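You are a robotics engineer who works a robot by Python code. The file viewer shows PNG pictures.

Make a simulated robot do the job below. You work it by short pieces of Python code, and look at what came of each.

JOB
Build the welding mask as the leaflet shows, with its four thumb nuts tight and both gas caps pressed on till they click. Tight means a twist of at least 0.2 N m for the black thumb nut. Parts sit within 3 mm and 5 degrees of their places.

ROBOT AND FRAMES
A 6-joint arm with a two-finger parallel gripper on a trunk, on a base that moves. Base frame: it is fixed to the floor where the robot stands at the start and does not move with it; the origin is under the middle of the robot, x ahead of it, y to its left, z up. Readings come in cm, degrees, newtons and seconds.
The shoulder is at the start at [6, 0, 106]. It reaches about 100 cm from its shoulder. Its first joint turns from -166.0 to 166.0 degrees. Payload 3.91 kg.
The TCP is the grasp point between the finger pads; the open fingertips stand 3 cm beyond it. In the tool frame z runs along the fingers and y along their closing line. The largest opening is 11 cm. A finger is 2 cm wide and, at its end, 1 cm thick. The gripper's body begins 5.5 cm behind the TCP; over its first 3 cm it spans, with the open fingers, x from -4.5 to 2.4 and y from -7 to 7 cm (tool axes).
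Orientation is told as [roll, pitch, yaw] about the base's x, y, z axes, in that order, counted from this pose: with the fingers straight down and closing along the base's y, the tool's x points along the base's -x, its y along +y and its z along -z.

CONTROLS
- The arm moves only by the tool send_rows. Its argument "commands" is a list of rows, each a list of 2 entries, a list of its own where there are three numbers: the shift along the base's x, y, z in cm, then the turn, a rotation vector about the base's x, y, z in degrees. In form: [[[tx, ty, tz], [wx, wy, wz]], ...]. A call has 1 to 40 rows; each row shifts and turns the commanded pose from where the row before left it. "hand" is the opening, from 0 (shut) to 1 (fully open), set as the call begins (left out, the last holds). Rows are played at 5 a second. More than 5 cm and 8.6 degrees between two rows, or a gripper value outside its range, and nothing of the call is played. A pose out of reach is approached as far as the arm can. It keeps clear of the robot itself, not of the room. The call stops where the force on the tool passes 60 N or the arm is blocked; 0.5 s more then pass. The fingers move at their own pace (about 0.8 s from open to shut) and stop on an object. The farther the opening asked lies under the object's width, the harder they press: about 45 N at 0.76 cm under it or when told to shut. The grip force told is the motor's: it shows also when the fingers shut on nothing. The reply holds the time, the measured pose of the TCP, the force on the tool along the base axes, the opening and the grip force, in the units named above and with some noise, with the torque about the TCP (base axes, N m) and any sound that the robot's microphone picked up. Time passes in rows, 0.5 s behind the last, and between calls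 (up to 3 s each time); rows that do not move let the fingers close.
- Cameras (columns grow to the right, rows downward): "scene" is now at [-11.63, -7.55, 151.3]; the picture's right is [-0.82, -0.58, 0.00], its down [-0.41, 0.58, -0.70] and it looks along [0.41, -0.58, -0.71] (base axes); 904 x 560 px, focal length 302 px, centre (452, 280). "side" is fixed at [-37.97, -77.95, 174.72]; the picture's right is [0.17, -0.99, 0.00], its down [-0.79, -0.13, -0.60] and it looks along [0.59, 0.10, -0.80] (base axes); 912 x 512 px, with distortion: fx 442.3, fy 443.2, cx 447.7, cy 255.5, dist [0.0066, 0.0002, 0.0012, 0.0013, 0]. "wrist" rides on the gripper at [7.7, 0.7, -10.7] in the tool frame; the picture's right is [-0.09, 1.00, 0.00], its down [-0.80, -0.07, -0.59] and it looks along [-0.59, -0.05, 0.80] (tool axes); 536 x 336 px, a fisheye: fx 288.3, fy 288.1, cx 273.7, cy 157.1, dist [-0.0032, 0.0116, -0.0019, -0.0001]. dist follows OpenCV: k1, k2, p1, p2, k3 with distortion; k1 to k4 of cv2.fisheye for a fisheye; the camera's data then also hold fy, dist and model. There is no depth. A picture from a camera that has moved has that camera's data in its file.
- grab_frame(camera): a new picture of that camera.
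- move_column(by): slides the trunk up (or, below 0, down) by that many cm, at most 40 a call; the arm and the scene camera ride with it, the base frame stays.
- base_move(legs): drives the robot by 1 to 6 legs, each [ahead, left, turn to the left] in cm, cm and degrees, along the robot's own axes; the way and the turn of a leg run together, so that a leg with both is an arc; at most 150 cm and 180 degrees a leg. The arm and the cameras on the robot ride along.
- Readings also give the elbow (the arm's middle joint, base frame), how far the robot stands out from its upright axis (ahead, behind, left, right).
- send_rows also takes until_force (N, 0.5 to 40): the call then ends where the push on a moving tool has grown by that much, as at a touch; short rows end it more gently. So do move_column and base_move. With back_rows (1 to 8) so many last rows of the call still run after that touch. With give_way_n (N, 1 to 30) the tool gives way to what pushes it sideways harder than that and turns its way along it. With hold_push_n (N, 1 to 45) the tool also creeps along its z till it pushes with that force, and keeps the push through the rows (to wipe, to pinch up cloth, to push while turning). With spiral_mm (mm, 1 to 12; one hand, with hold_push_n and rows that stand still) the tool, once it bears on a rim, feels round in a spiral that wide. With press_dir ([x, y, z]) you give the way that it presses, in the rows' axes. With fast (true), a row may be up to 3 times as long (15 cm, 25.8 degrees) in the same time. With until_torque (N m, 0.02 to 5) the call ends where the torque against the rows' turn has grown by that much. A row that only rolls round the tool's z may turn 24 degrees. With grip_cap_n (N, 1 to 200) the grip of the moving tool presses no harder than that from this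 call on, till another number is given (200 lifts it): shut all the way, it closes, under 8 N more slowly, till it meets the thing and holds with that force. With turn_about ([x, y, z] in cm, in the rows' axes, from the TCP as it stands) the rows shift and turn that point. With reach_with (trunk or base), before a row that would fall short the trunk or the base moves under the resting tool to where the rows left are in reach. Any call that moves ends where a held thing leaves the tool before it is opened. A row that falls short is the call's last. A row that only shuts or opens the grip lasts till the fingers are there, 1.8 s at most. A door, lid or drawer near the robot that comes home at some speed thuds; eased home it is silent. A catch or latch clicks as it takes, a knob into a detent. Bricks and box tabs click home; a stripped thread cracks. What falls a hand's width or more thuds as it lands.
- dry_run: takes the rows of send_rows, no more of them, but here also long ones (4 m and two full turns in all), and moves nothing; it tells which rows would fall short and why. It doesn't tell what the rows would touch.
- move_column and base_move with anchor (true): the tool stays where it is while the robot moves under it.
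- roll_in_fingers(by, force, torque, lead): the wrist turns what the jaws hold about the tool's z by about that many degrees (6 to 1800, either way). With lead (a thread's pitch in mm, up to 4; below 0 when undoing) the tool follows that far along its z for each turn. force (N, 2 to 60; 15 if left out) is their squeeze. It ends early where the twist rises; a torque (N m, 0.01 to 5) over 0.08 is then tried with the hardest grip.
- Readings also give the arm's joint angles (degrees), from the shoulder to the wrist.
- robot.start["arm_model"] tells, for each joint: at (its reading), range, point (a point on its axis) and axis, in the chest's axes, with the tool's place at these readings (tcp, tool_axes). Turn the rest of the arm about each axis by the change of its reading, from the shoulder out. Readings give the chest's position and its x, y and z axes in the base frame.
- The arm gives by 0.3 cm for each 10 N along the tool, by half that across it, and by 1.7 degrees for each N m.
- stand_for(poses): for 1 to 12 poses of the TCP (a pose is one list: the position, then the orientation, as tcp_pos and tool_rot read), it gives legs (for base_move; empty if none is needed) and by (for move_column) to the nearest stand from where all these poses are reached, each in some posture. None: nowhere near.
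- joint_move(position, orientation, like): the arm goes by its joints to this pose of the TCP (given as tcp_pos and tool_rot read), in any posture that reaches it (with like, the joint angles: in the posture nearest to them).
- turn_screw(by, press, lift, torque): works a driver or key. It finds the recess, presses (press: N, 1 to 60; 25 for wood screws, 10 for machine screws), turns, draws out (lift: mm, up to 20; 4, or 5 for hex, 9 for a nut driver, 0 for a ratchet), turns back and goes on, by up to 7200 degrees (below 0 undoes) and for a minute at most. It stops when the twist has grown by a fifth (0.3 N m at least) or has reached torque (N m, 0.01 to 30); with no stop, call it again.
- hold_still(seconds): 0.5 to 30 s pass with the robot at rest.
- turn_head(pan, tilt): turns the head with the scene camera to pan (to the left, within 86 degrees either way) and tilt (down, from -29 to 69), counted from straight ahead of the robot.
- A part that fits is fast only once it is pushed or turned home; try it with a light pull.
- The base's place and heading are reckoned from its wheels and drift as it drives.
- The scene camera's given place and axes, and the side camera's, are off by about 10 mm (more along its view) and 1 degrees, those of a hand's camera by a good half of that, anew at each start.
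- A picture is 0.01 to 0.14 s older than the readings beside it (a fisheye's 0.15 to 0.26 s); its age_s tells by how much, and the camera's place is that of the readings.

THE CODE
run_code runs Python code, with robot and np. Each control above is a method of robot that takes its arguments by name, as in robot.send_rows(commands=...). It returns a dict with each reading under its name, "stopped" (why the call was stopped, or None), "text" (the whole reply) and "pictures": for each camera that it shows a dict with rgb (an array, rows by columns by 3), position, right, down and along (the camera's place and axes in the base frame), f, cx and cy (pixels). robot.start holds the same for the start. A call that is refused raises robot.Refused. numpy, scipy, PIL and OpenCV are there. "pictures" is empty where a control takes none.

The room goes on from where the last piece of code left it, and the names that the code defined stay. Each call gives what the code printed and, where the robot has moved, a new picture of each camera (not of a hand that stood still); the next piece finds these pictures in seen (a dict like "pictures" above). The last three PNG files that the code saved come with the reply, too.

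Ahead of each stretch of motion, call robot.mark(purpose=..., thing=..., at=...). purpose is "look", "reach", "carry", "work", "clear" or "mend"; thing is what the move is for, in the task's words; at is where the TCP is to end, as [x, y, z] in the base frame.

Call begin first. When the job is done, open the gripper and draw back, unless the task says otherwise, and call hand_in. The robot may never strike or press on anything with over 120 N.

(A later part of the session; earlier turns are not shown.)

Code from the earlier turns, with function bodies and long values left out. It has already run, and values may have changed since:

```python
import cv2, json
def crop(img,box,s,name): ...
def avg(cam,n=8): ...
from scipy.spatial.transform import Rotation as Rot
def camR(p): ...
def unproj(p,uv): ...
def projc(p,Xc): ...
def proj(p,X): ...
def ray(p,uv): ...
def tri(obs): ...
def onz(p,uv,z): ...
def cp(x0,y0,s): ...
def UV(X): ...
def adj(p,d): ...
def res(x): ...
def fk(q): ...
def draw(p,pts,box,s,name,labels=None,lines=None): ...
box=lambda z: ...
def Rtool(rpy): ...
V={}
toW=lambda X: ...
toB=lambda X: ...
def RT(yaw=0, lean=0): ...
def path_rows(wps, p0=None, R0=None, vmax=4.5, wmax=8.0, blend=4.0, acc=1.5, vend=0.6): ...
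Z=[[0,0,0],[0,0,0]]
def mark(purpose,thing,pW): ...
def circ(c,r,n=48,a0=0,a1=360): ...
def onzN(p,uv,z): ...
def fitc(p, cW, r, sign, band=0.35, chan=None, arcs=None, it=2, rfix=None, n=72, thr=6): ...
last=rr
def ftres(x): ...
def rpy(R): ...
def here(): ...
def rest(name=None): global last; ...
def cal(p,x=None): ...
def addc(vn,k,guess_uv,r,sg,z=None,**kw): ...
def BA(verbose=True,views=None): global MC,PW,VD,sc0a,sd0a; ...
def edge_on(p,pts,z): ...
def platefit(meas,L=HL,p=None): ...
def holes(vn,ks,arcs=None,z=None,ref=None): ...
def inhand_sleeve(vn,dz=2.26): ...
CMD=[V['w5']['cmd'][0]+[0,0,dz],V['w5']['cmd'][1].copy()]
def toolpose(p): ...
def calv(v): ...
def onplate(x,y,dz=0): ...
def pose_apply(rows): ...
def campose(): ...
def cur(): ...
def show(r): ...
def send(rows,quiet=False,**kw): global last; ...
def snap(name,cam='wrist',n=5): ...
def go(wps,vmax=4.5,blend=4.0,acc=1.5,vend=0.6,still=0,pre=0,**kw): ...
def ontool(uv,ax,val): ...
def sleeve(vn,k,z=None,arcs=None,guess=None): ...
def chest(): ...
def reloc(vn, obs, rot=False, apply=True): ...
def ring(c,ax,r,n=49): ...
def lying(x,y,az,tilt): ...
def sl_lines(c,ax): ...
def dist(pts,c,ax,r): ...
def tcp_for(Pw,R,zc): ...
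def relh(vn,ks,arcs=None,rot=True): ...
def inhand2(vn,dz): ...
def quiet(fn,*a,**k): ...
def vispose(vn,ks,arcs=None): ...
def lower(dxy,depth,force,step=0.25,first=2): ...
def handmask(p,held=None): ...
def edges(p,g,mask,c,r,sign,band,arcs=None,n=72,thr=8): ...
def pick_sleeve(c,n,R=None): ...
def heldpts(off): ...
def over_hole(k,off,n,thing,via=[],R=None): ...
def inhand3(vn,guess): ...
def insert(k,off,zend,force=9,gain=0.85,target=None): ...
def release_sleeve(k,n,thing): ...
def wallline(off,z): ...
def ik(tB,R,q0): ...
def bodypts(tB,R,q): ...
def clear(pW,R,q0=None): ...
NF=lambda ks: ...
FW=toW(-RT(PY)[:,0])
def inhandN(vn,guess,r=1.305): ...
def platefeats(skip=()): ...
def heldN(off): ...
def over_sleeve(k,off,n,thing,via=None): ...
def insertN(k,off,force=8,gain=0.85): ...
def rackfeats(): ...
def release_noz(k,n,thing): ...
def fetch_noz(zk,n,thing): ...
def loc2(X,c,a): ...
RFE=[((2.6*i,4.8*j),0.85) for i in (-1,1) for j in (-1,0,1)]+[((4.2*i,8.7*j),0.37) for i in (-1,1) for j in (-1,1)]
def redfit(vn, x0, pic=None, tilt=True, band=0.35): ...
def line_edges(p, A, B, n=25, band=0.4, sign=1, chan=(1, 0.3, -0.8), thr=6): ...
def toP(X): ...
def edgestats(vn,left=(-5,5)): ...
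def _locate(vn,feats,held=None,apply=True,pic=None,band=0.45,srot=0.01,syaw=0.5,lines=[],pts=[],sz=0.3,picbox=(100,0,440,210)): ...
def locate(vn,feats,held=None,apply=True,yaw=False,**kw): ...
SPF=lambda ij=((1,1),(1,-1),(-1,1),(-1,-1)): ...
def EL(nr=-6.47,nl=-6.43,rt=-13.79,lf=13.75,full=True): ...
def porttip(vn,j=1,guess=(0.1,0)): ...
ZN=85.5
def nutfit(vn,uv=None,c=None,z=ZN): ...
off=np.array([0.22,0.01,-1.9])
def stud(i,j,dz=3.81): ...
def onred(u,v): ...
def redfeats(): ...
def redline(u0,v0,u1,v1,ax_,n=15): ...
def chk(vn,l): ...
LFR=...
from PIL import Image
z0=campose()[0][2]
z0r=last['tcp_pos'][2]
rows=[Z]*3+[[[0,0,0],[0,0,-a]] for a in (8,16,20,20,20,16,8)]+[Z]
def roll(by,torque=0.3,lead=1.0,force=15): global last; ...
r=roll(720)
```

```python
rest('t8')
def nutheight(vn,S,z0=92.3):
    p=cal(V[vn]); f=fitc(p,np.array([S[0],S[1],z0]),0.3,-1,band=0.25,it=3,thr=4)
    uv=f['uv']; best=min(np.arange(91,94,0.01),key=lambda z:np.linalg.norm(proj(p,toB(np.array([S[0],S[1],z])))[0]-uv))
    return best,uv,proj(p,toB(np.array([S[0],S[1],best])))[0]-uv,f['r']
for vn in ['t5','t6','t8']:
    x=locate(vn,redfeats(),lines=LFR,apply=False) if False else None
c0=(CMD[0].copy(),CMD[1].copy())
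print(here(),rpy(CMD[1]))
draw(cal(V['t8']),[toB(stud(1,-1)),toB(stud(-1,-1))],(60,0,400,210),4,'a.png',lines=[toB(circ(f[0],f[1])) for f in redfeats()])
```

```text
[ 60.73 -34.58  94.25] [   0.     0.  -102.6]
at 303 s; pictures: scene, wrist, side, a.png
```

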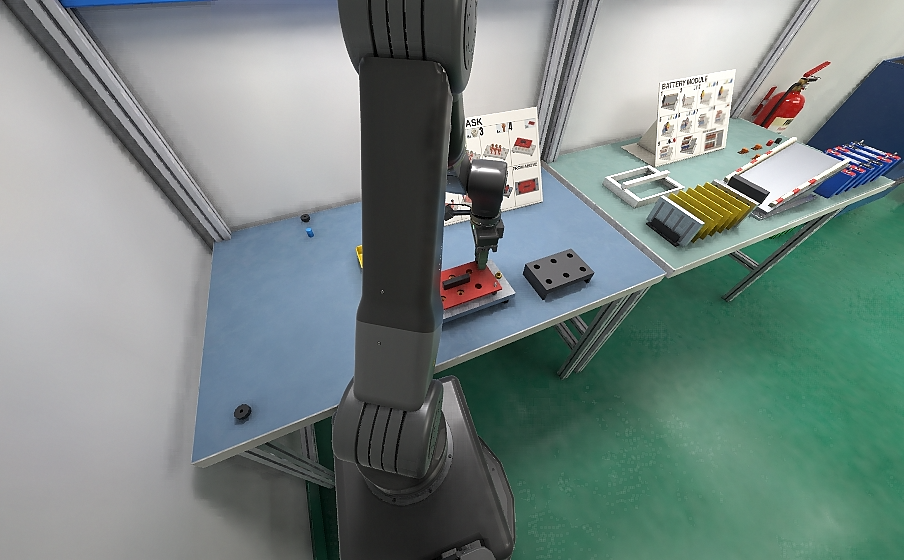

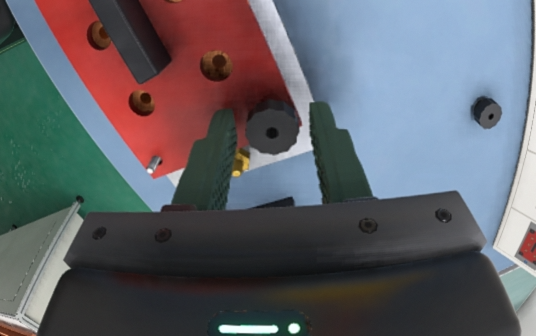

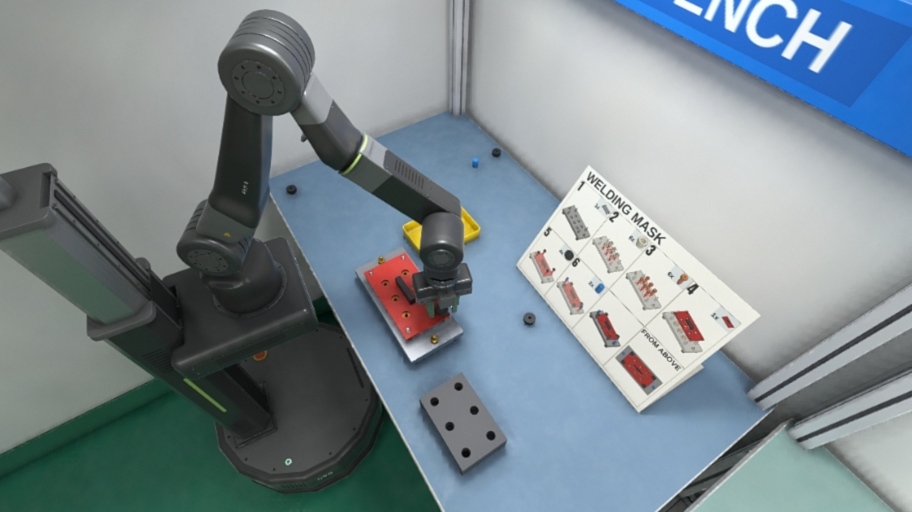

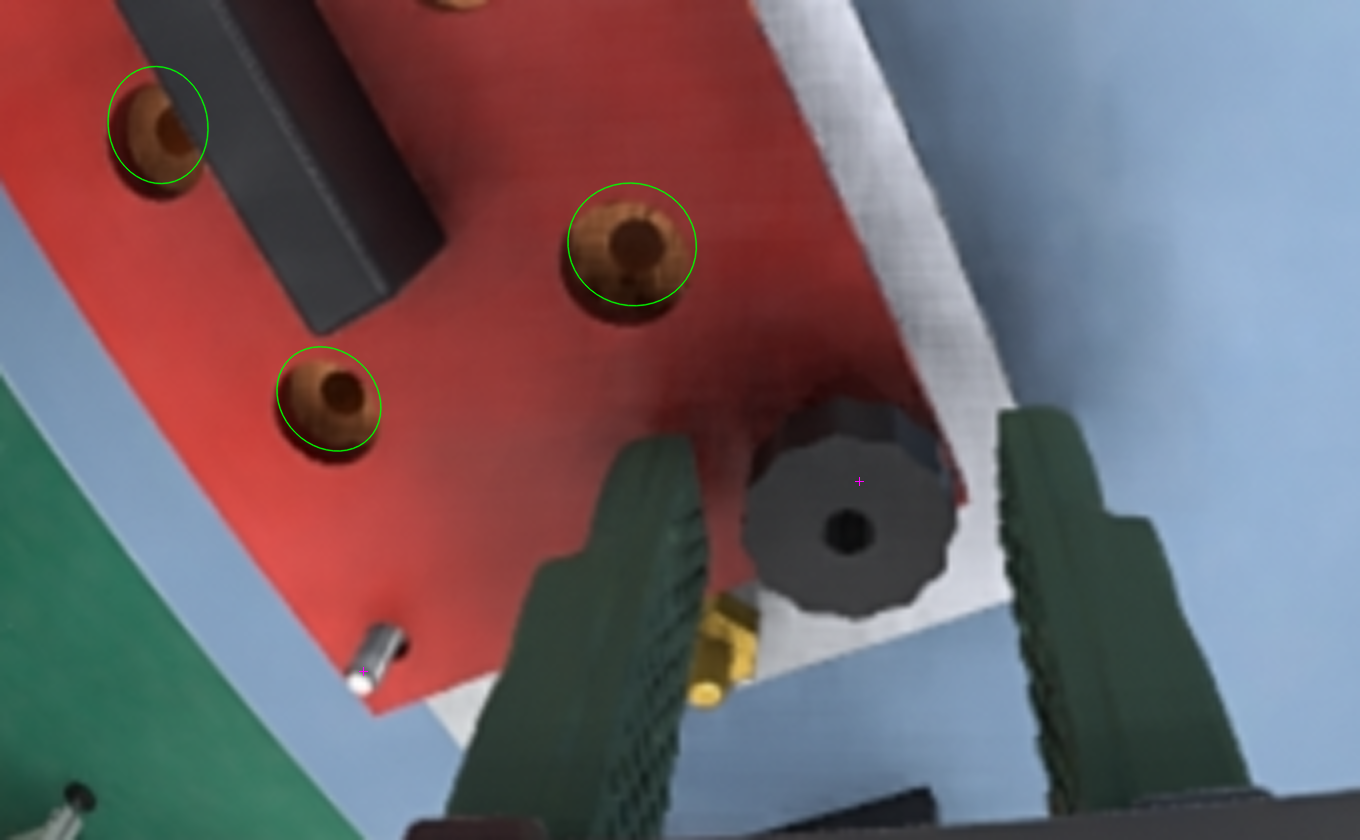

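```python
V['t8']['cmd']=(V['t8']['cmd'][0]+toB(np.array([0.14,0.28,0])),V['t8']['cmd'][1])
print(RFE)
LA=[redline(-5.45,-9.5,-5.45,0,0),redline(5.45,-7,5.45,-1,0),((6.45,-10,0),(6.45,-3,0),0,(1,0.3,-0.8),0.45,15),((2,-13.757,0),(5,-13.757,0),1,(1,0.3,-0.8),0.45,10)]
x=locate('t8',redfeats(),lines=LA,pic='a.png',picbox=(60,0,400,210))
print(here())
print('t8',nutheight('t8',stud(1,-1)))
print('t5',nutheight('t5',stud(1,-1)))
```

```text
[((-2.6, -4.8), 0.85), ((-2.6, 0.0), 0.85), ((-2.6, 4.8), 0.85), ((2.6, -4.8), 0.85), ((2.6, 0.0), 0.85), ((2.6, 4.8), 0.85), ((-4.2, -8.7), 0.37), ((-4.2, 8.7), 0.37), ((4.2, -8.7), 0.37), ((4.2, 8.7), 0.37)]
  locate [ 0.04 -0.05 -0.01] [0.   0.   0.24] n [72, 49, 0, 68, 0, 0, 0, 11, 14, 10] med 0.014
[ 60.91 -34.34  94.24]
t8 (np.float64(92.24000000000063), array([271.57, 132.68]), array([ 0.89, -0.04]), np.float64(0.3149642080824511))
t5 (np.float64(92.30000000000067), array([271.53, 133.95]), array([ 0.24, -0.02]), np.float64(0.25685940919735334))
at 303 s; pictures: a.png
```

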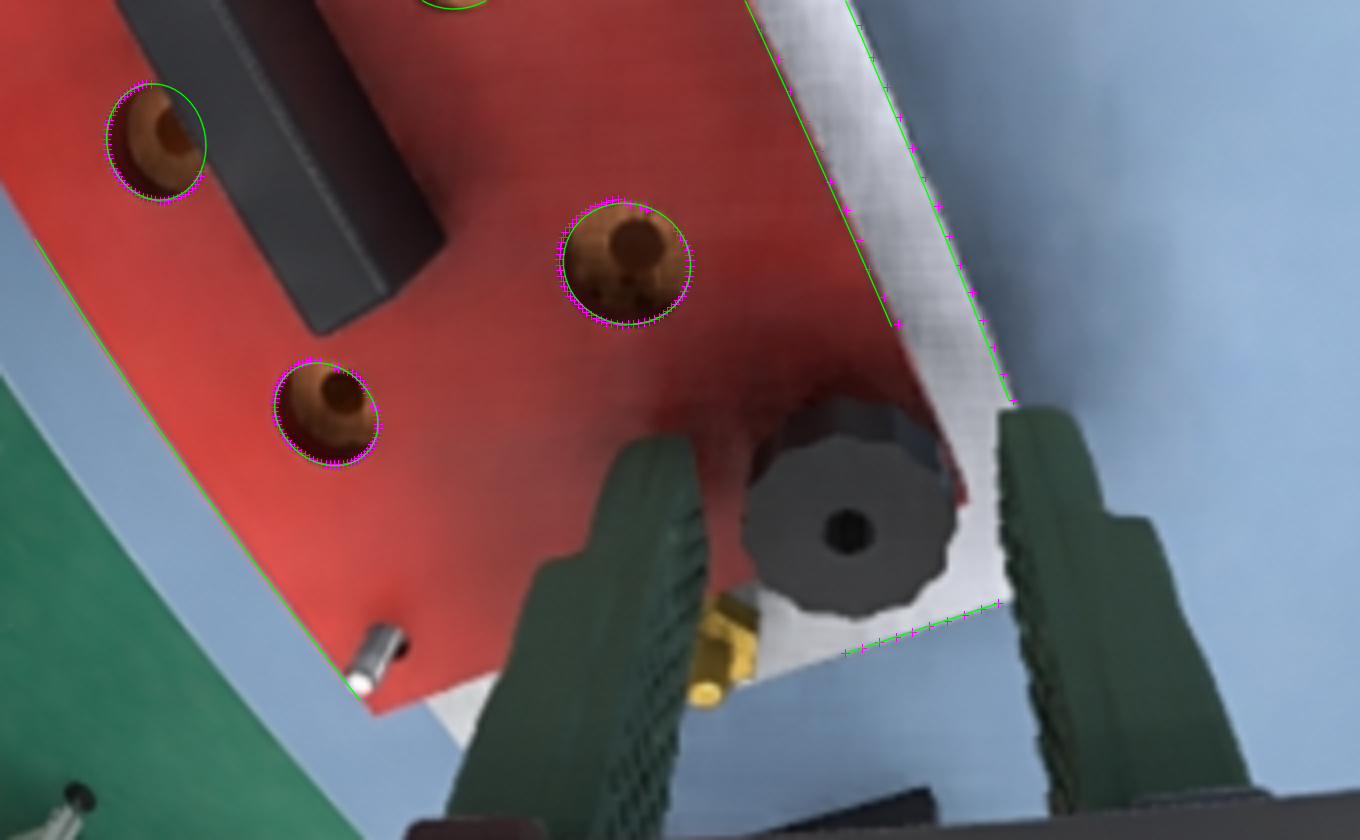

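```python
r=roll(1260)
print(r['text'])
snap('t9')
Image.fromarray(np.hstack([cv2.resize(V[k]['rgb'][60:180,210:340],None,fx=6,fy=6,interpolation=cv2.INTER_CUBIC) for k in ['t8','t9']])).save('a.png')
```

```text
moved [-0.   -0.04 -0.11] rot [-0.4, 0.5, -103.7]
t 373.2 cmd [ 60.9  -34.39  94.13] [  0.    0.  -50.1] cam-cmd [-0.32 -0.07  0.22] read-cmd [-0.26 -0.15  0.11] F [ 0.35 -0.88  0.3 ] M [ 0.03 -0.04  0.04] gap 4.01 grip 0.1 q [29.1, 37.7, 0.0, 95.6, -0.3, 47.2, 20.7] trunk 6.5 ['mean force: [0.1, 0.21, -0.4]', 'fingers rolled: 843.0', 'strokes: 7', 'stopped: the twist at the wrist rose to the torque asked for']
time: 373.2
tcp_pos: [8.19, -69.31, 94.24]
tool_rot: [-0.4, 0.5, -103.7]
ft_force: [-0.5, -0.8, 0.3]
mean force: [0.1, 0.21, -0.4]
moment: [-0.01, -0.05, 0.04]
finger_gap: 4.01
grip_force: 0.1
joint angles: [29.1, 37.7, 0.0, 95.6, -0.3, 47.2, 20.7]
elbow: [12.07, -46.05, 143.13]
trunk travel left (down, up): [-47.5, 6.5]
robot x, y, heading: [5.91, -18.98, -54.3]
stands out: [51.4, 28.0, 28.0, 33.2]
chest position: [6.0, -19.04, 105.83]
chest axes: [[0.5855, -0.8107, -0.0009], [0.8107, 0.5855, 0.0009], [-0.0002, -0.0012, 1.0]]
head pan, tilt: [-18.1, 50.0]
fingers rolled: 843.0
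strokes: 7
stopped: the twist at the wrist rose to the torque asked for
at 373 s; pictures: scene, wrist, side, a.png
```

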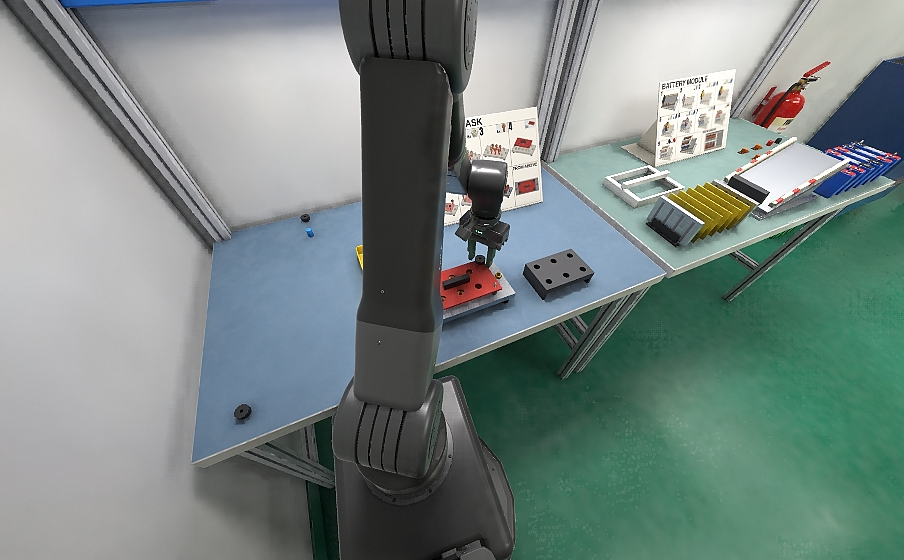

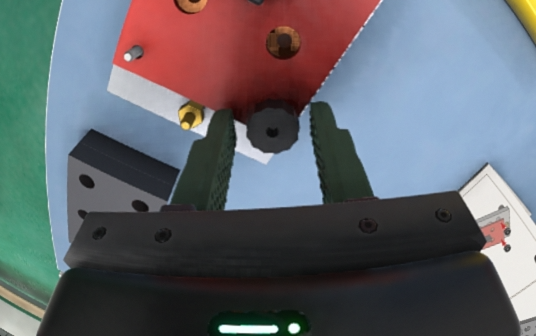

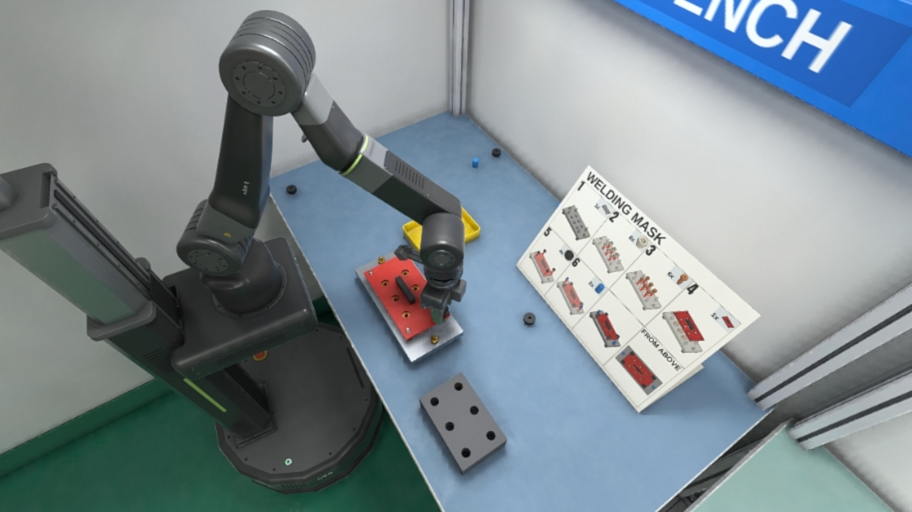

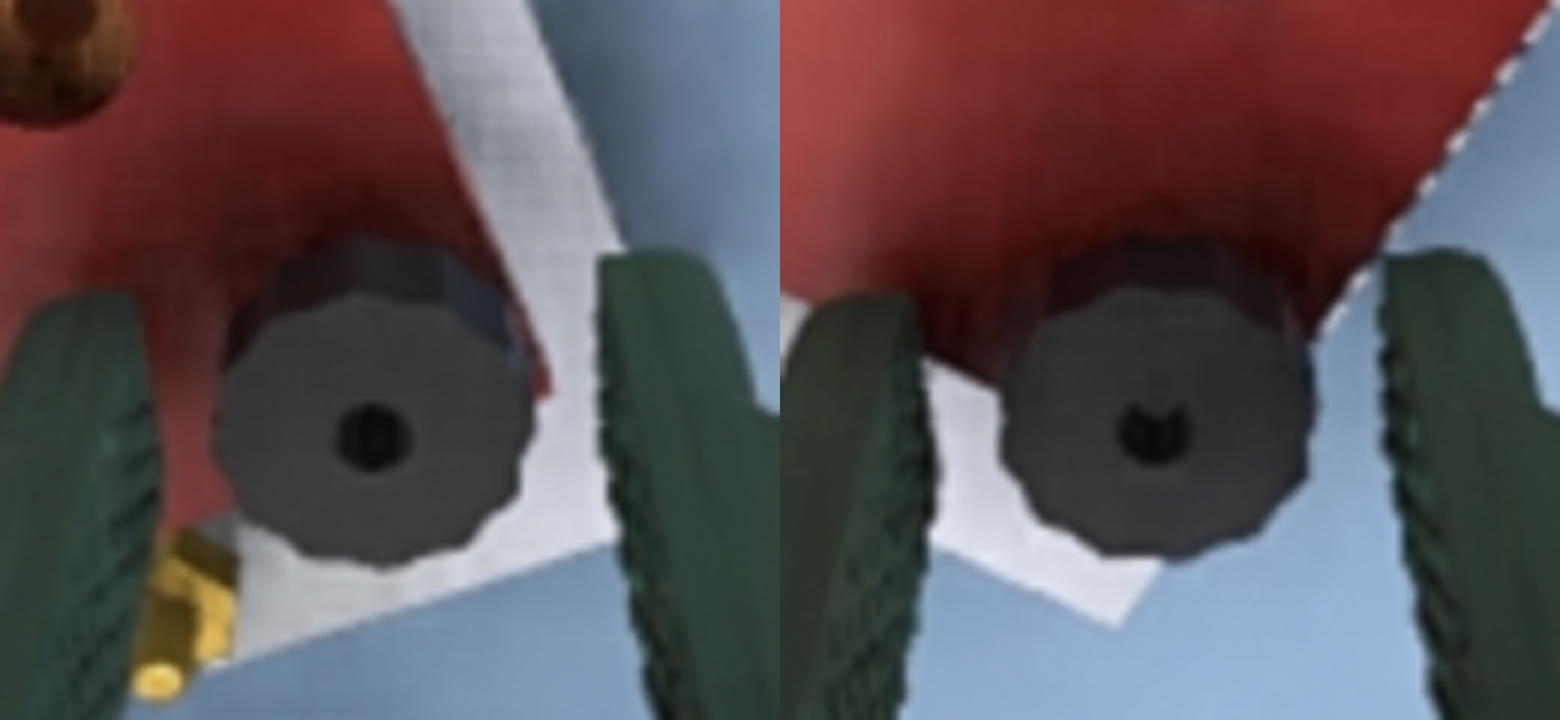

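```python
V['t9']['cmd']=(V['t9']['cmd'][0]+toB(np.array([-0.15,0.0,0])),V['t9']['cmd'][1])
LB=[redline(5.45,-7,5.45,-1,0),redline(-5,-10.05,1,-10.05,1),((-6,-13.757,0),(0,-13.757,0),1,(1,0.3,-0.8),0.45,10),((4,-13.757,0),(6.2,-13.757,0),1,(1,0.3,-0.8),0.45,10),((-6.478,-13.4,0),(-6.478,-11,0),0,(1,0.3,-0.8),0.45,10)]
x=locate('t9',redfeats(),lines=LB,pic='a.png',picbox=(60,0,400,210))
print(here()); print('t9',nutheight('t9',stud(1,-1),92.0))
nutfit('t8',c=np.array([79.19,-42.08,85.5]))
print(FW, ZN)
```

```text
locate [ 0.06 -0.   -0.02] [0.  0.  0.3] n [29, 0, 0, 72, 0, 0, 15, 15, 10, 10, 0] med 0.017
[ 60.81 -34.39  94.11]
t9 (np.float64(92.04000000000053), array([271.92, 131.83]), array([0.11, 0.03]), np.float64(0.31056996427517586))
  nut [ 79.34 -42.11  85.5 ] hole r 0.297 rms 0.004 n 72 rim 1.342 (1.30..1.61)
[1.   0.09 0.  ] 85.5
at 373 s; pictures: a.png
```

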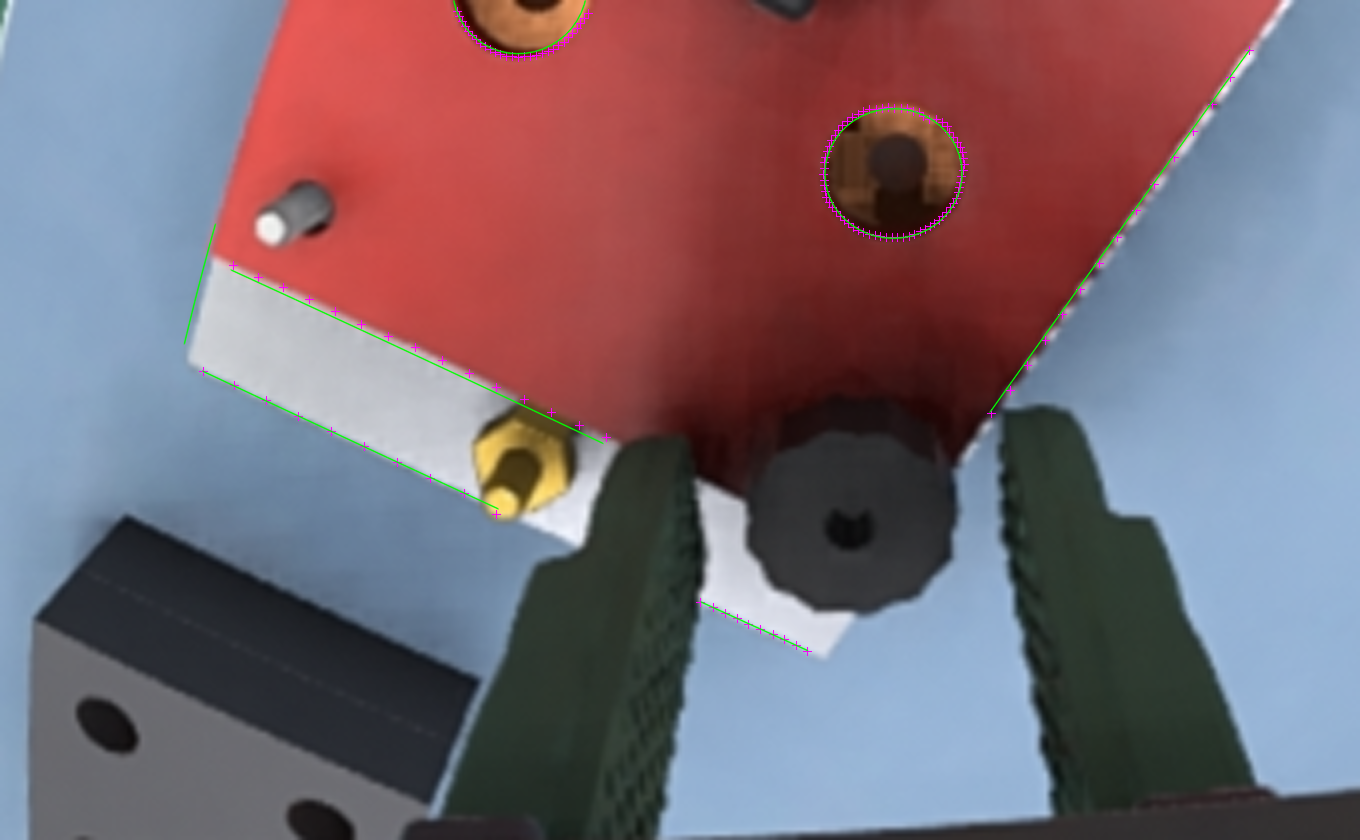

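```python
fw=lambda y:np.array([np.cos(np.radians(y)),np.sin(np.radians(y)),0])
N3=np.array([79.27,-42.1,85.5]); YN=-20
p=here(); pre=np.r_[(N3-0.18*fw(YN))[:2],91.0]
print(clear(np.r_[pre[:2],87.55],RT(YN)))
mark('clear','thumb nut 1',p+[0,0,3.5])
rows=path_rows([(p+[0,0,4.2],None),(np.r_[(p*0.15+pre*0.85)[:2],97.0],RT(YN)),(pre,RT(YN))],*cur(),blend=2.0)
print(len(rows)); print(np.round(toW(cur()[0]+np.cumsum([r[0] for r in rows],0)),1))
```

```text
(array([26.83, 62.46,  0.  , 57.51, -0.01, 60.01, -7.39]), np.float64(0.0), {'forearm': 59.8, 'wrist': 71.2, 'body': 70.1, 'camera': 70.6, 'tips': 74.5}, {'forearm': 20.2, 'wrist': 24.6, 'body': 25.6, 'camera': 35.3, 'tips': 28.6}, {'forearm': 102.9, 'wrist': 103.3, 'body': 92.8, 'camera': 96.5, 'tips': 84.2})
9
[[ 60.8 -34.4  95.5]
 [ 61.5 -34.7  98. ]
 [ 65.1 -36.2  97.9]
 [ 69.1 -37.8  97.6]
 [ 73.  -39.5  97.3]
 [ 76.5 -41.   96.2]
 [ 78.1 -41.6  93.3]
 [ 78.9 -41.9  91.5]
 [ 79.1 -42.   91. ]]
at 373 s; pictures: none, as the robot has not moved
```

```python
mark('reach','thumb nut 2',np.r_[pre[:2],87.55])
r=send(rows+[Z,Z])
rest('u1')
c,rr=nutfit('u1',c=N3)
print('rel',c-here())
draw(cal(V['u1']),[toB(c)],(180,40,360,180),7,'a.png',lines=[toB(circ(c,1.35))])
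```

```text
t 375.5 cmd [ 79.1  -42.04  91.  ] [  0.   0. -20.] cam-cmd [0.01 0.04 0.07] read-cmd [ 0.08 -0.17 -0.05] F [-0.14  0.48  0.  ] M [ 0.   -0.01  0.  ] gap 4.01 grip 0.0 q [26.7, 59.4, 0.0, 57.4, -0.6, 63.1, -6.9] trunk 6.5 ['mean force: [0.09, -0.02, -0.31]']
  nut [ 79.13 -42.12  85.5 ] hole r 0.314 rms 0.005 n 72 rim 1.344 (1.30..1.38)
rel [ 0.03 -0.08 -5.5 ]
at 376 s; pictures: scene, wrist, side, a.png
```

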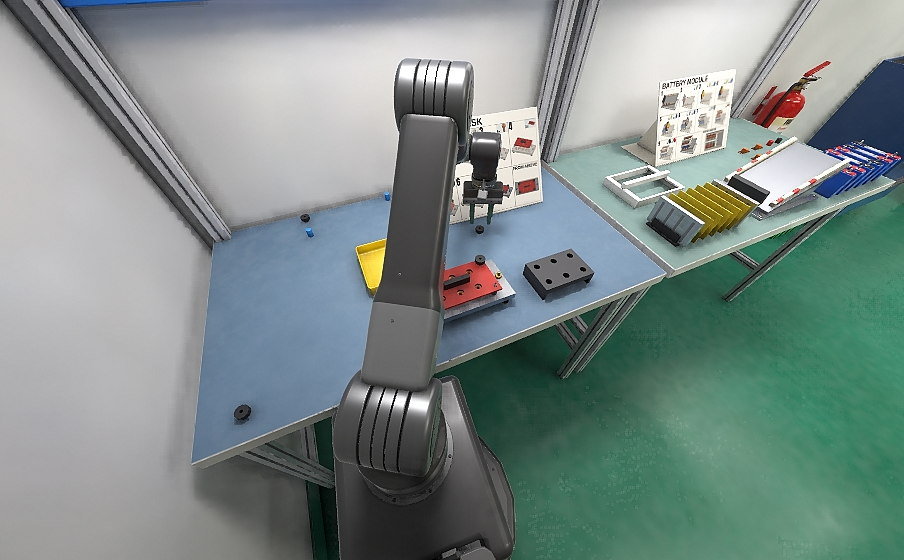

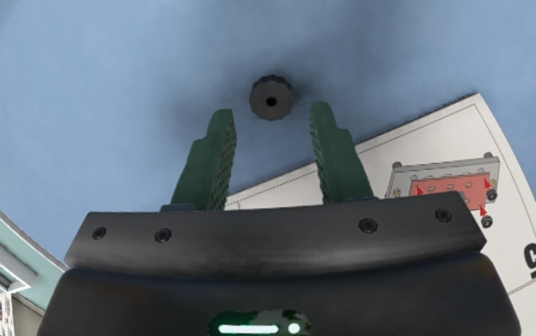

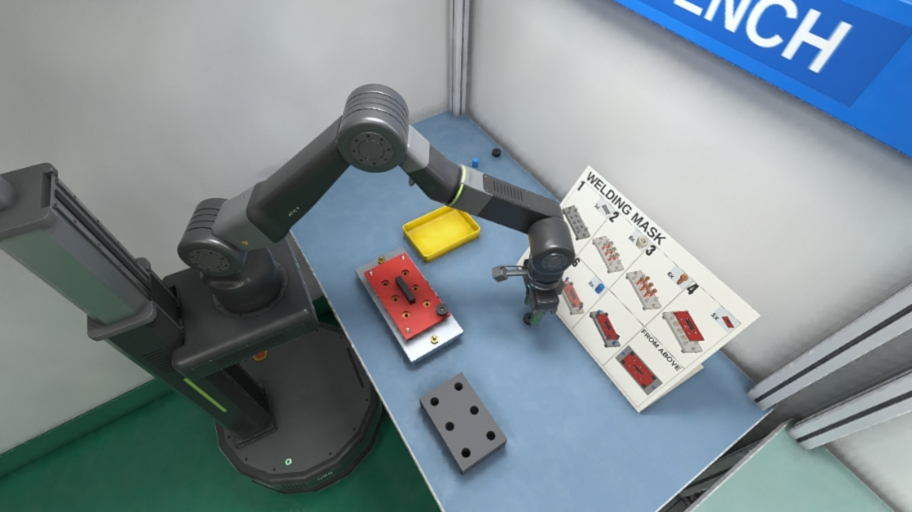

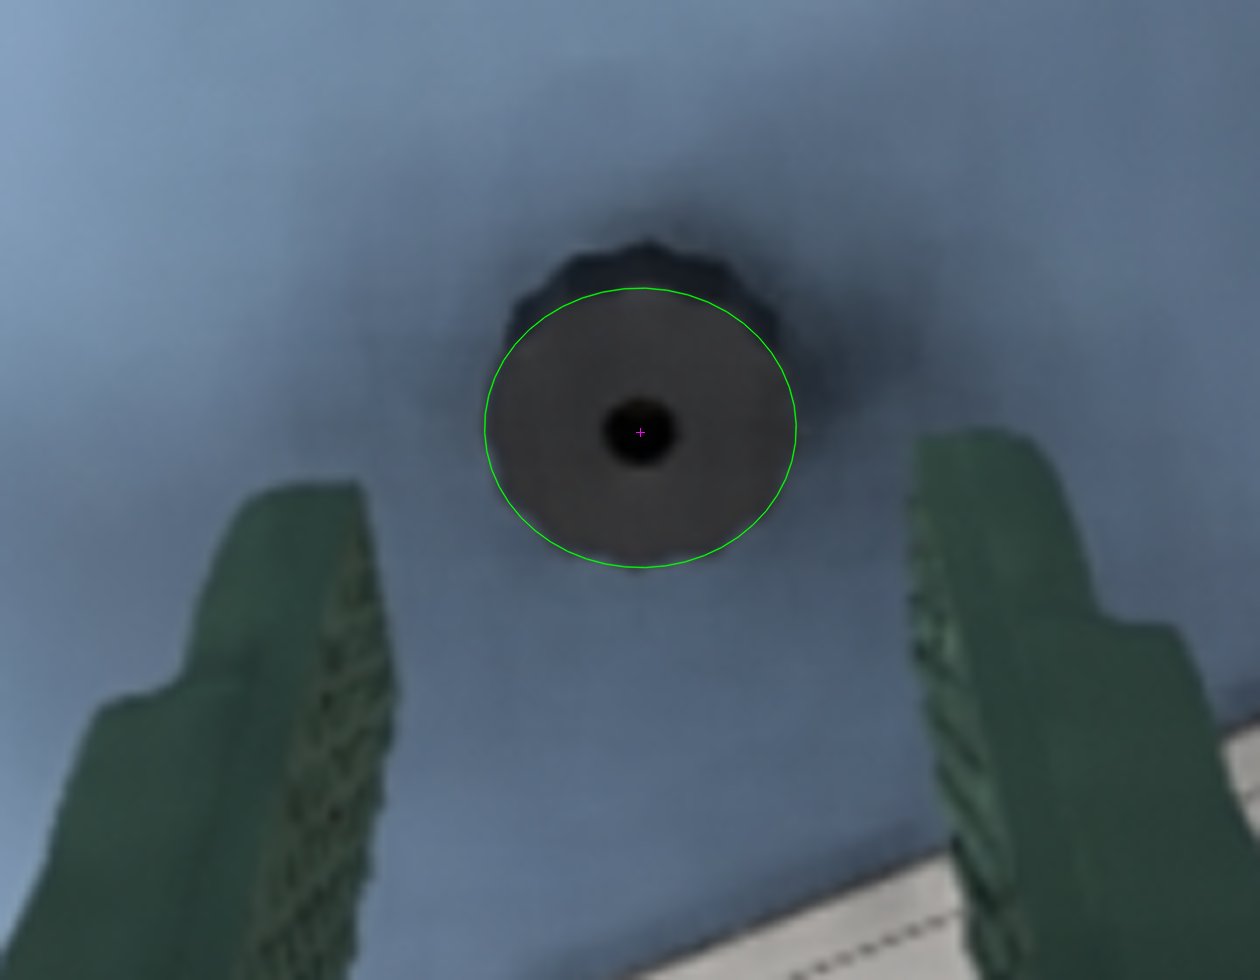

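```python
g=np.r_[(c-0.18*fw(YN))[:2],87.5]
mark('reach','thumb nut 2',g)
go([(g,None)],vmax=1.5,acc=0.8,vend=0.4,still=1)
r=send([Z]*2,hand=0,grip_cap_n=25)
rest('u2'); show(last)
c2,rr=nutfit('u2',c=c)
print('rel',c2-here())
draw(cal(V['u2']),[toB(c2)],(180,60,360,180),7,'a.png',lines=[toB(circ(c2,1.35))])
```

```text
t 377.1 cmd [ 78.96 -42.06  87.5 ] [  0.   0. -20.] cam-cmd [-0.12  0.    0.15] read-cmd [-0.14 -0.25 -0.04] F [ 0.37  0.84 -0.6 ] M [-0.01 -0.02 -0.01] gap 4.01 grip 0.0 q [26.9, 62.0, 0.0, 58.4, -0.6, 59.5, -7.0] trunk 6.5 []
t 378.5 cmd [ 78.96 -42.06  87.5 ] [  0.   0. -20.] cam-cmd [-0.16 -0.01  0.06] read-cmd [-0.09 -0.26 -0.03] F [-0.53 -0.72  0.  ] M [ 0.   -0.03  0.  ] gap 2.59 grip 21.8 q [26.9, 62.1, 0.0, 57.9, -0.5, 60.1, -7.1] trunk 6.5 ['mean force: [0.08, -0.14, 0.0]']
t 379.0 cmd [ 78.96 -42.06  87.5 ] [  0.   0. -20.] cam-cmd [-0.16 -0.    0.06] read-cmd [-0.09 -0.26 -0.03] F [-0.   0.5  0.6] M [-0.03 -0.03  0.  ] gap 2.59 grip 22.0 q [27.0, 62.1, 0.0, 57.9, -0.5, 60.0, -7.1] trunk 6.5 ['mean force: [-0.31, -0.01, 0.22]']
  nut [ 79.17 -42.15  85.5 ] hole r 0.319 rms 0.004 n 72 rim 1.335 (1.30..1.39)
rel [ 0.21 -0.09 -2.  ]
at 379 s; pictures: scene, wrist, side, a.png
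```

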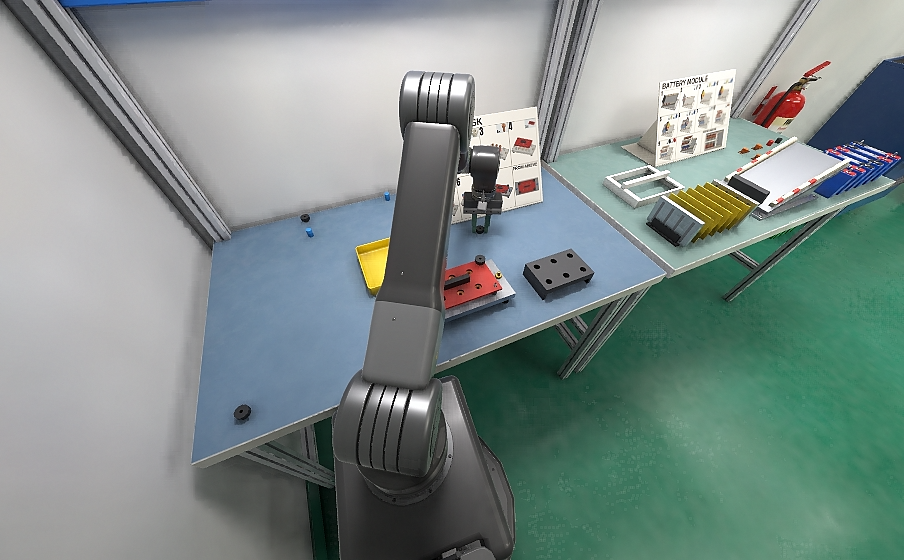

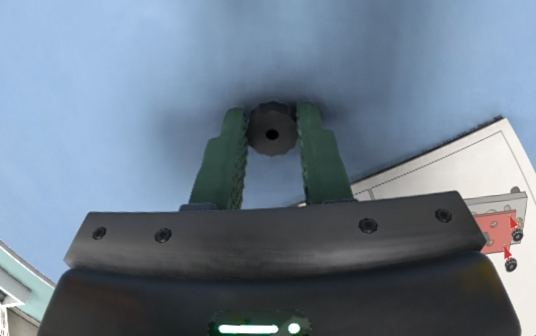

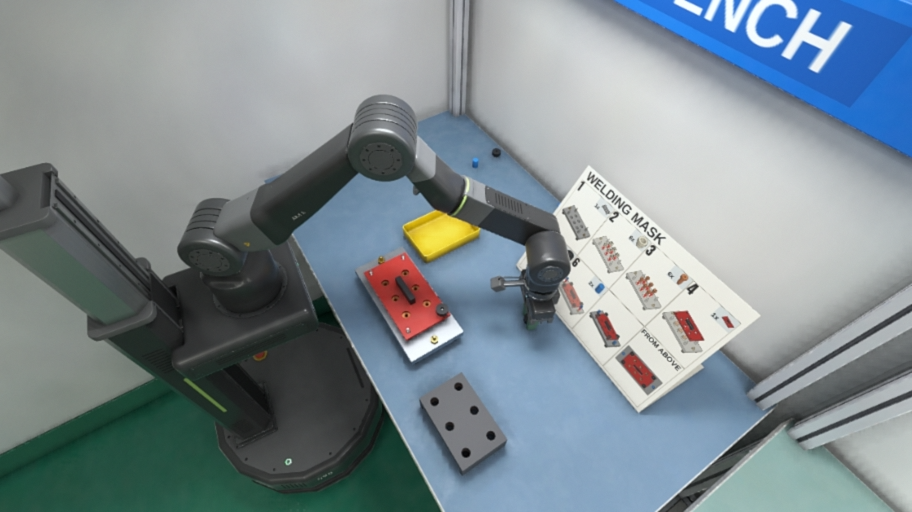

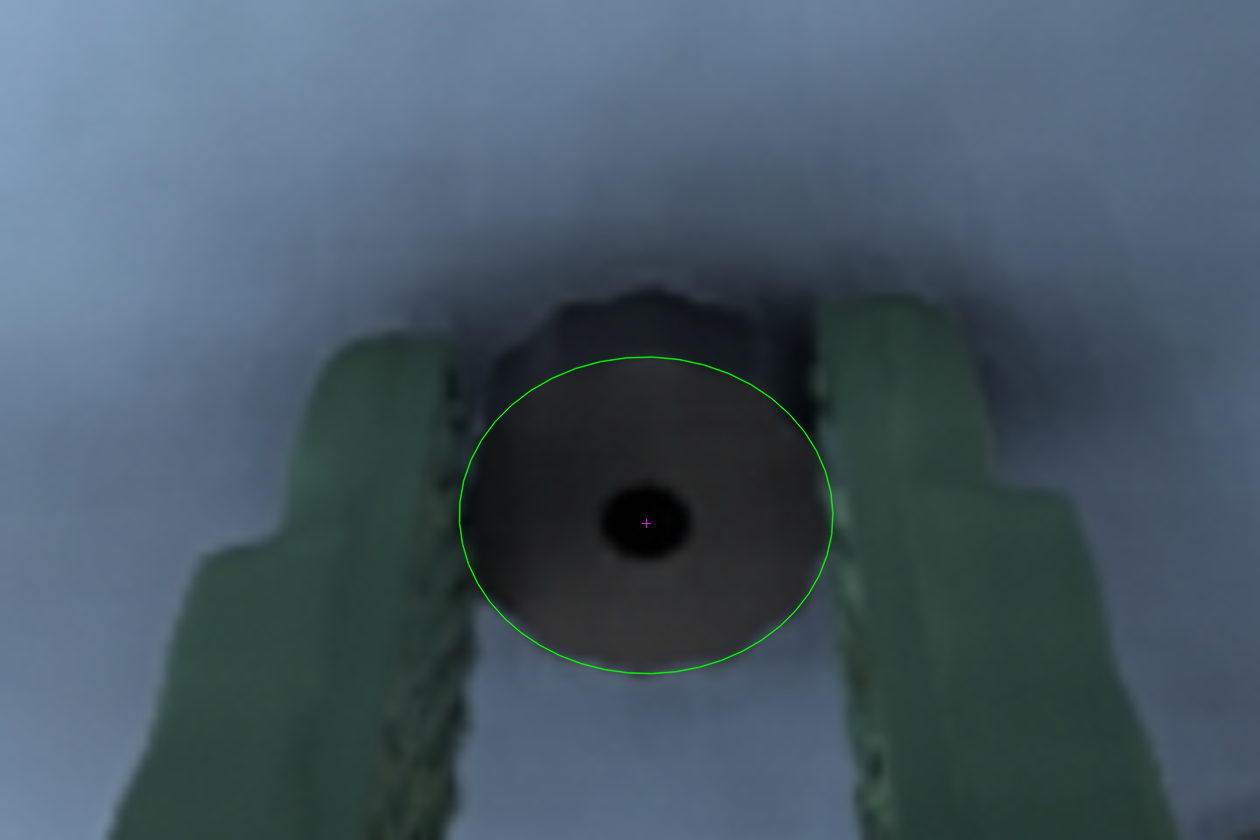

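```python
off=c2-here(); S=stud(-1,-1)
h=np.r_[(S-off)[:2],95.65]; p=here()
mark('carry','thumb nut 2',np.r_[h[:2],94.45])
go([(np.r_[p[:2]+[-1.0,0.2],97.3],None),(np.r_[h[:2]+[0.5,-0.1],97.6],None),(h,None)],blend=4.0,vend=0.4,acc=1.2,still=2)
rest('u3')
draw(cal(V['u3']),[toB(S),toB(stud(-1,1))],(130,0,530,210),4,'a.png',lines=[toB(circ(f[0],f[1])) for f in redfeats()])
```

```text
t 381.9 cmd [ 52.33 -35.18  95.65] [  0.   0. -20.] cam-cmd [-0.25  0.13 -0.06] read-cmd [-0.25  0.12 -0.08] F [0.14 0.02 0.2 ] M [-0.   -0.04 -0.01] gap 2.59 grip 22.0 q [36.1, 30.7, 0.0, 105.6, -0.7, 43.8, -15.9] trunk 6.5 ['mean force: [-0.19, -0.42, -0.28]']
at 382 s; pictures: scene, wrist, side, a.png
```

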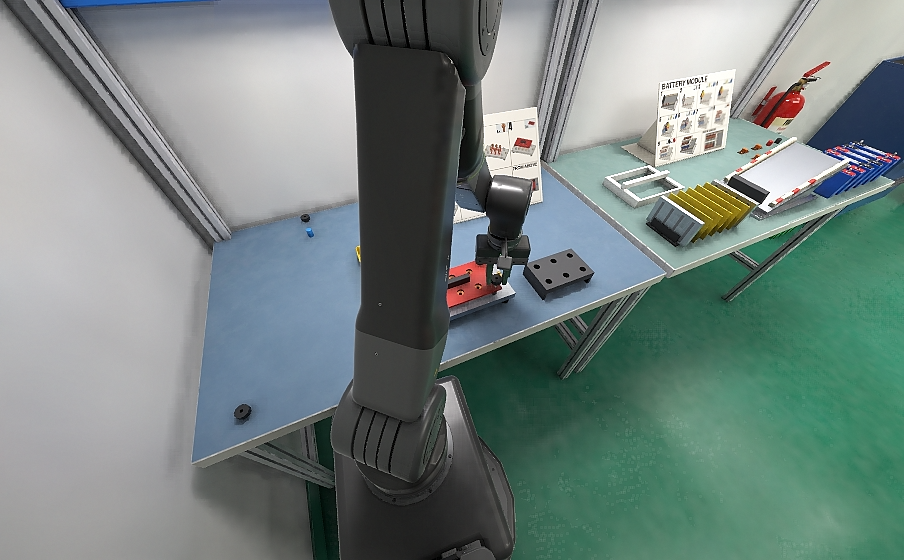

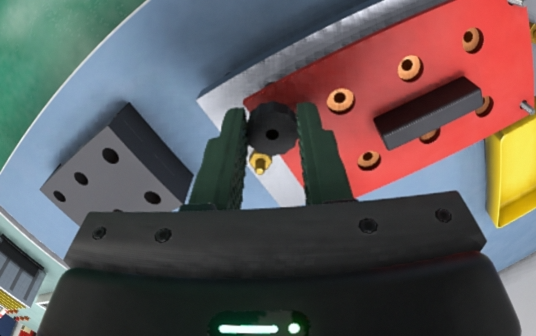

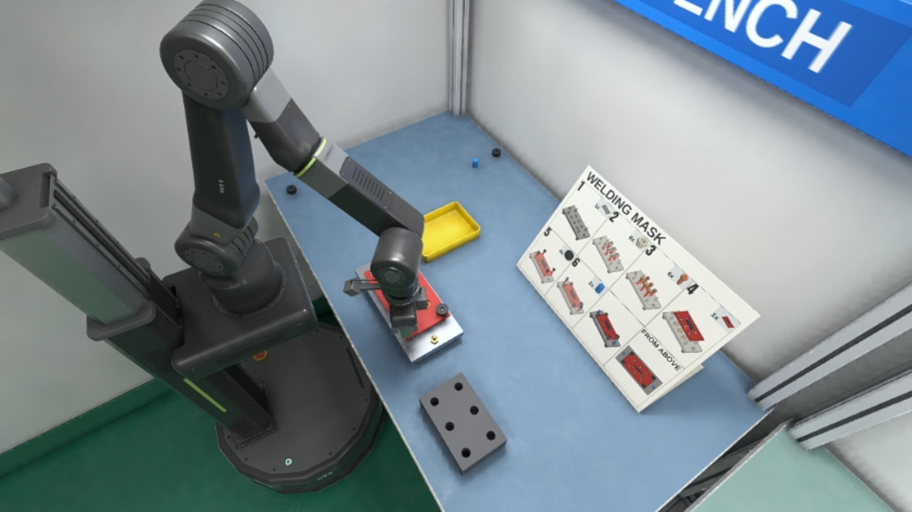

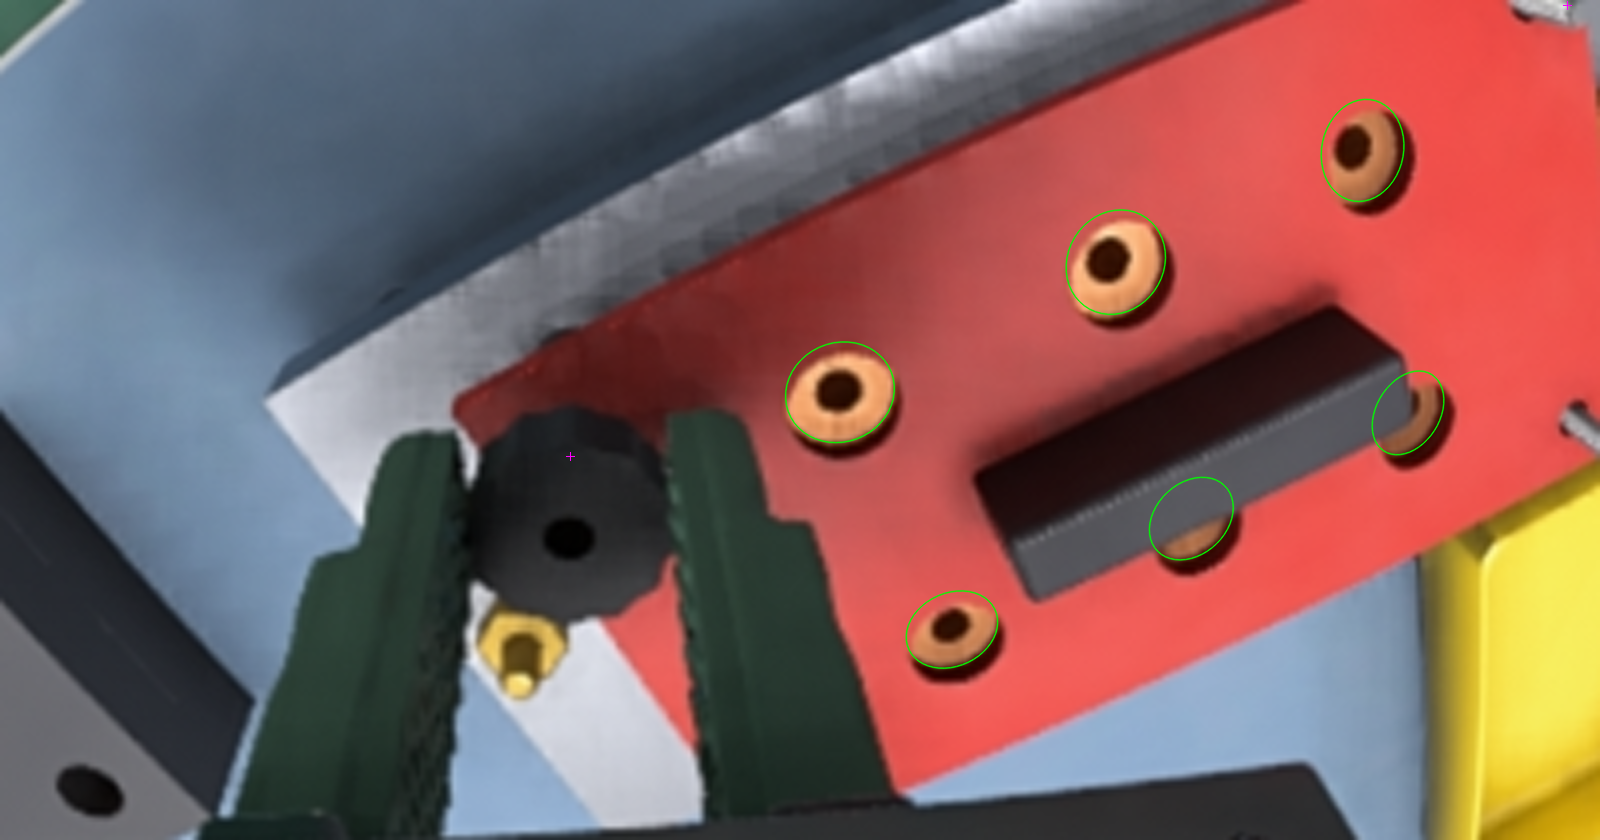

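```python
print(EL())
V['u3']['cmd']=(V['u3']['cmd'][0]+toB(np.array([-0.2,0.05,-0.05])),V['u3']['cmd'][1])
rf=redfeats(); fe=[rf[i] for i in (0,1,2,3)]
CB=(1,0.3,-0.8)
LC=[redline(5.45,-6,5.45,7,0,20),redline(2,-10.05,4,-10.05,1,8),((-6.3,-13.757,0),(-4,-13.757,0),1,CB,0.45,10),((1.5,-13.757,0),(5.5,-13.757,0),1,CB,0.45,10),((-6.478,-13.5,0),(-6.478,-9,0),0,CB,0.3,10),((-6.478,-7,0),(-6.478,-2,0),0,CB,0.3,10)]
x=locate('u3',fe,lines=LC,pic='a.png',picbox=(130,0,530,210),apply=True)
c3,rr=nutfit('u3',c=here()+off)
print(here(),'nut',c3,'off',c3-here(),'stud',S,'corr',S-c3)
```

```text
[((-6.47, -5, 0), (-6.47, -13.3, 0), 0, (1, 0.3, -0.8), 0.45, 25), ((-6.2, -13.79, 0), (5, -13.79, 0), 1, (1, 0.3, -0.8), 0.35, 15), ((-2.5, 13.75, 0), (-6, 13.75, 0), 1, (1, 0, -1), 0.3, 15), ((-6.43, 13.3, 0), (-6.43, 5, 0), 0, (1, 0.3, -0.8), 0.45, 25), ((6, 13.75, 0), (2.5, 13.75, 0), 1, (1, 0, -1), 0.3, 15), ((6.45, -13.3, 0), (6.45, -11, 0), 0, (1, 0.3, -0.8), 0.4, 12), ((6.45, 10.5, 0), (6.45, 13.3, 0), 0, (1, 0, -1), 0.4, 12)]
  locate [ 0.06 -0.03 -0.25] [-0.    0.   -0.09] n [44, 72, 72, 72, 20, 3, 10, 10, 0, 2] med 0.013
  nut [ 52.4  -35.26  93.35] hole r 0.318 rms 0.004 n 72 rim 1.329 (1.29..1.46)
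[ 52.18 -35.17  95.35] nut [ 52.4  -35.26  93.35] off [ 0.21 -0.09 -2.  ] stud [ 52.54 -35.28  91.42] corr [ 0.14 -0.02 -1.93]
at 382 s; pictures: a.png
```

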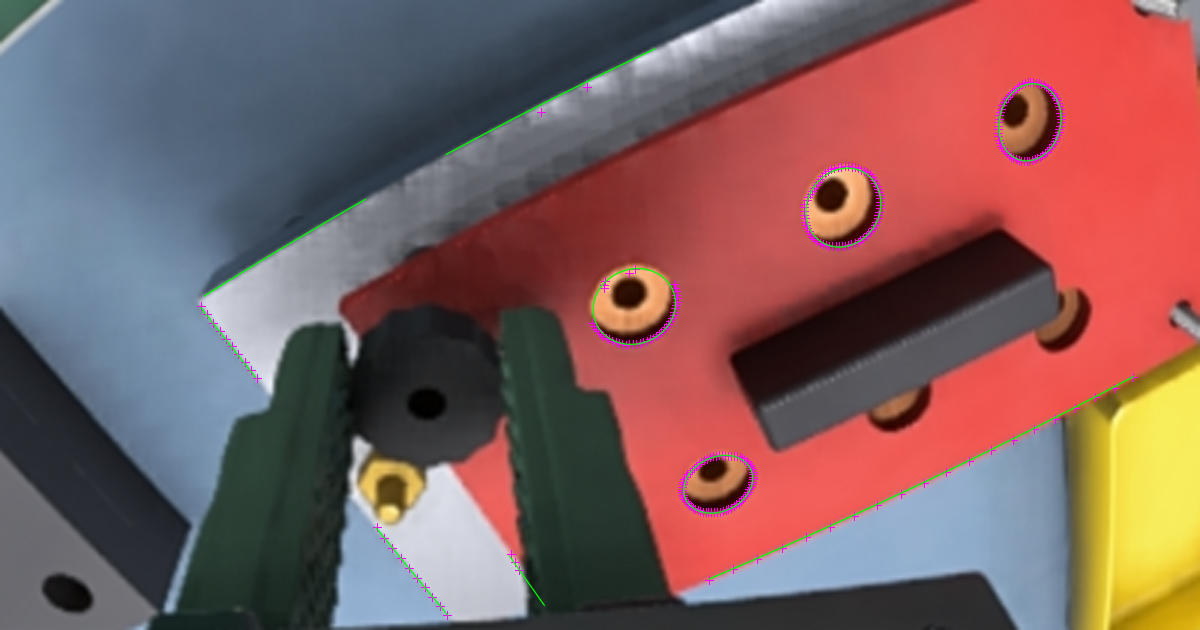

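```python
for vn in ['t8','t9']:
    f=fitc(cal(V[vn]),S,0.25,1,band=0.2,it=3); print(vn,f['c'],f['r'],f['rms'])
def seat(corr,n=16,step=0.09,F=4):
    rows=[[toB(np.r_[corr[:2],0]).tolist(),[0,0,0]]]+[[[0,0,-step],[0,0,0]]]*n
    return send(rows,until_force=F)
```

```text
t8 [ 52.52 -35.27  91.42] 0.1929498284298364 0.004580287528758914
t9 [ 52.58 -35.28  91.42] 0.19765815293526276 0.0033860540358366803
at 382 s; pictures: none, as the robot has not moved
```

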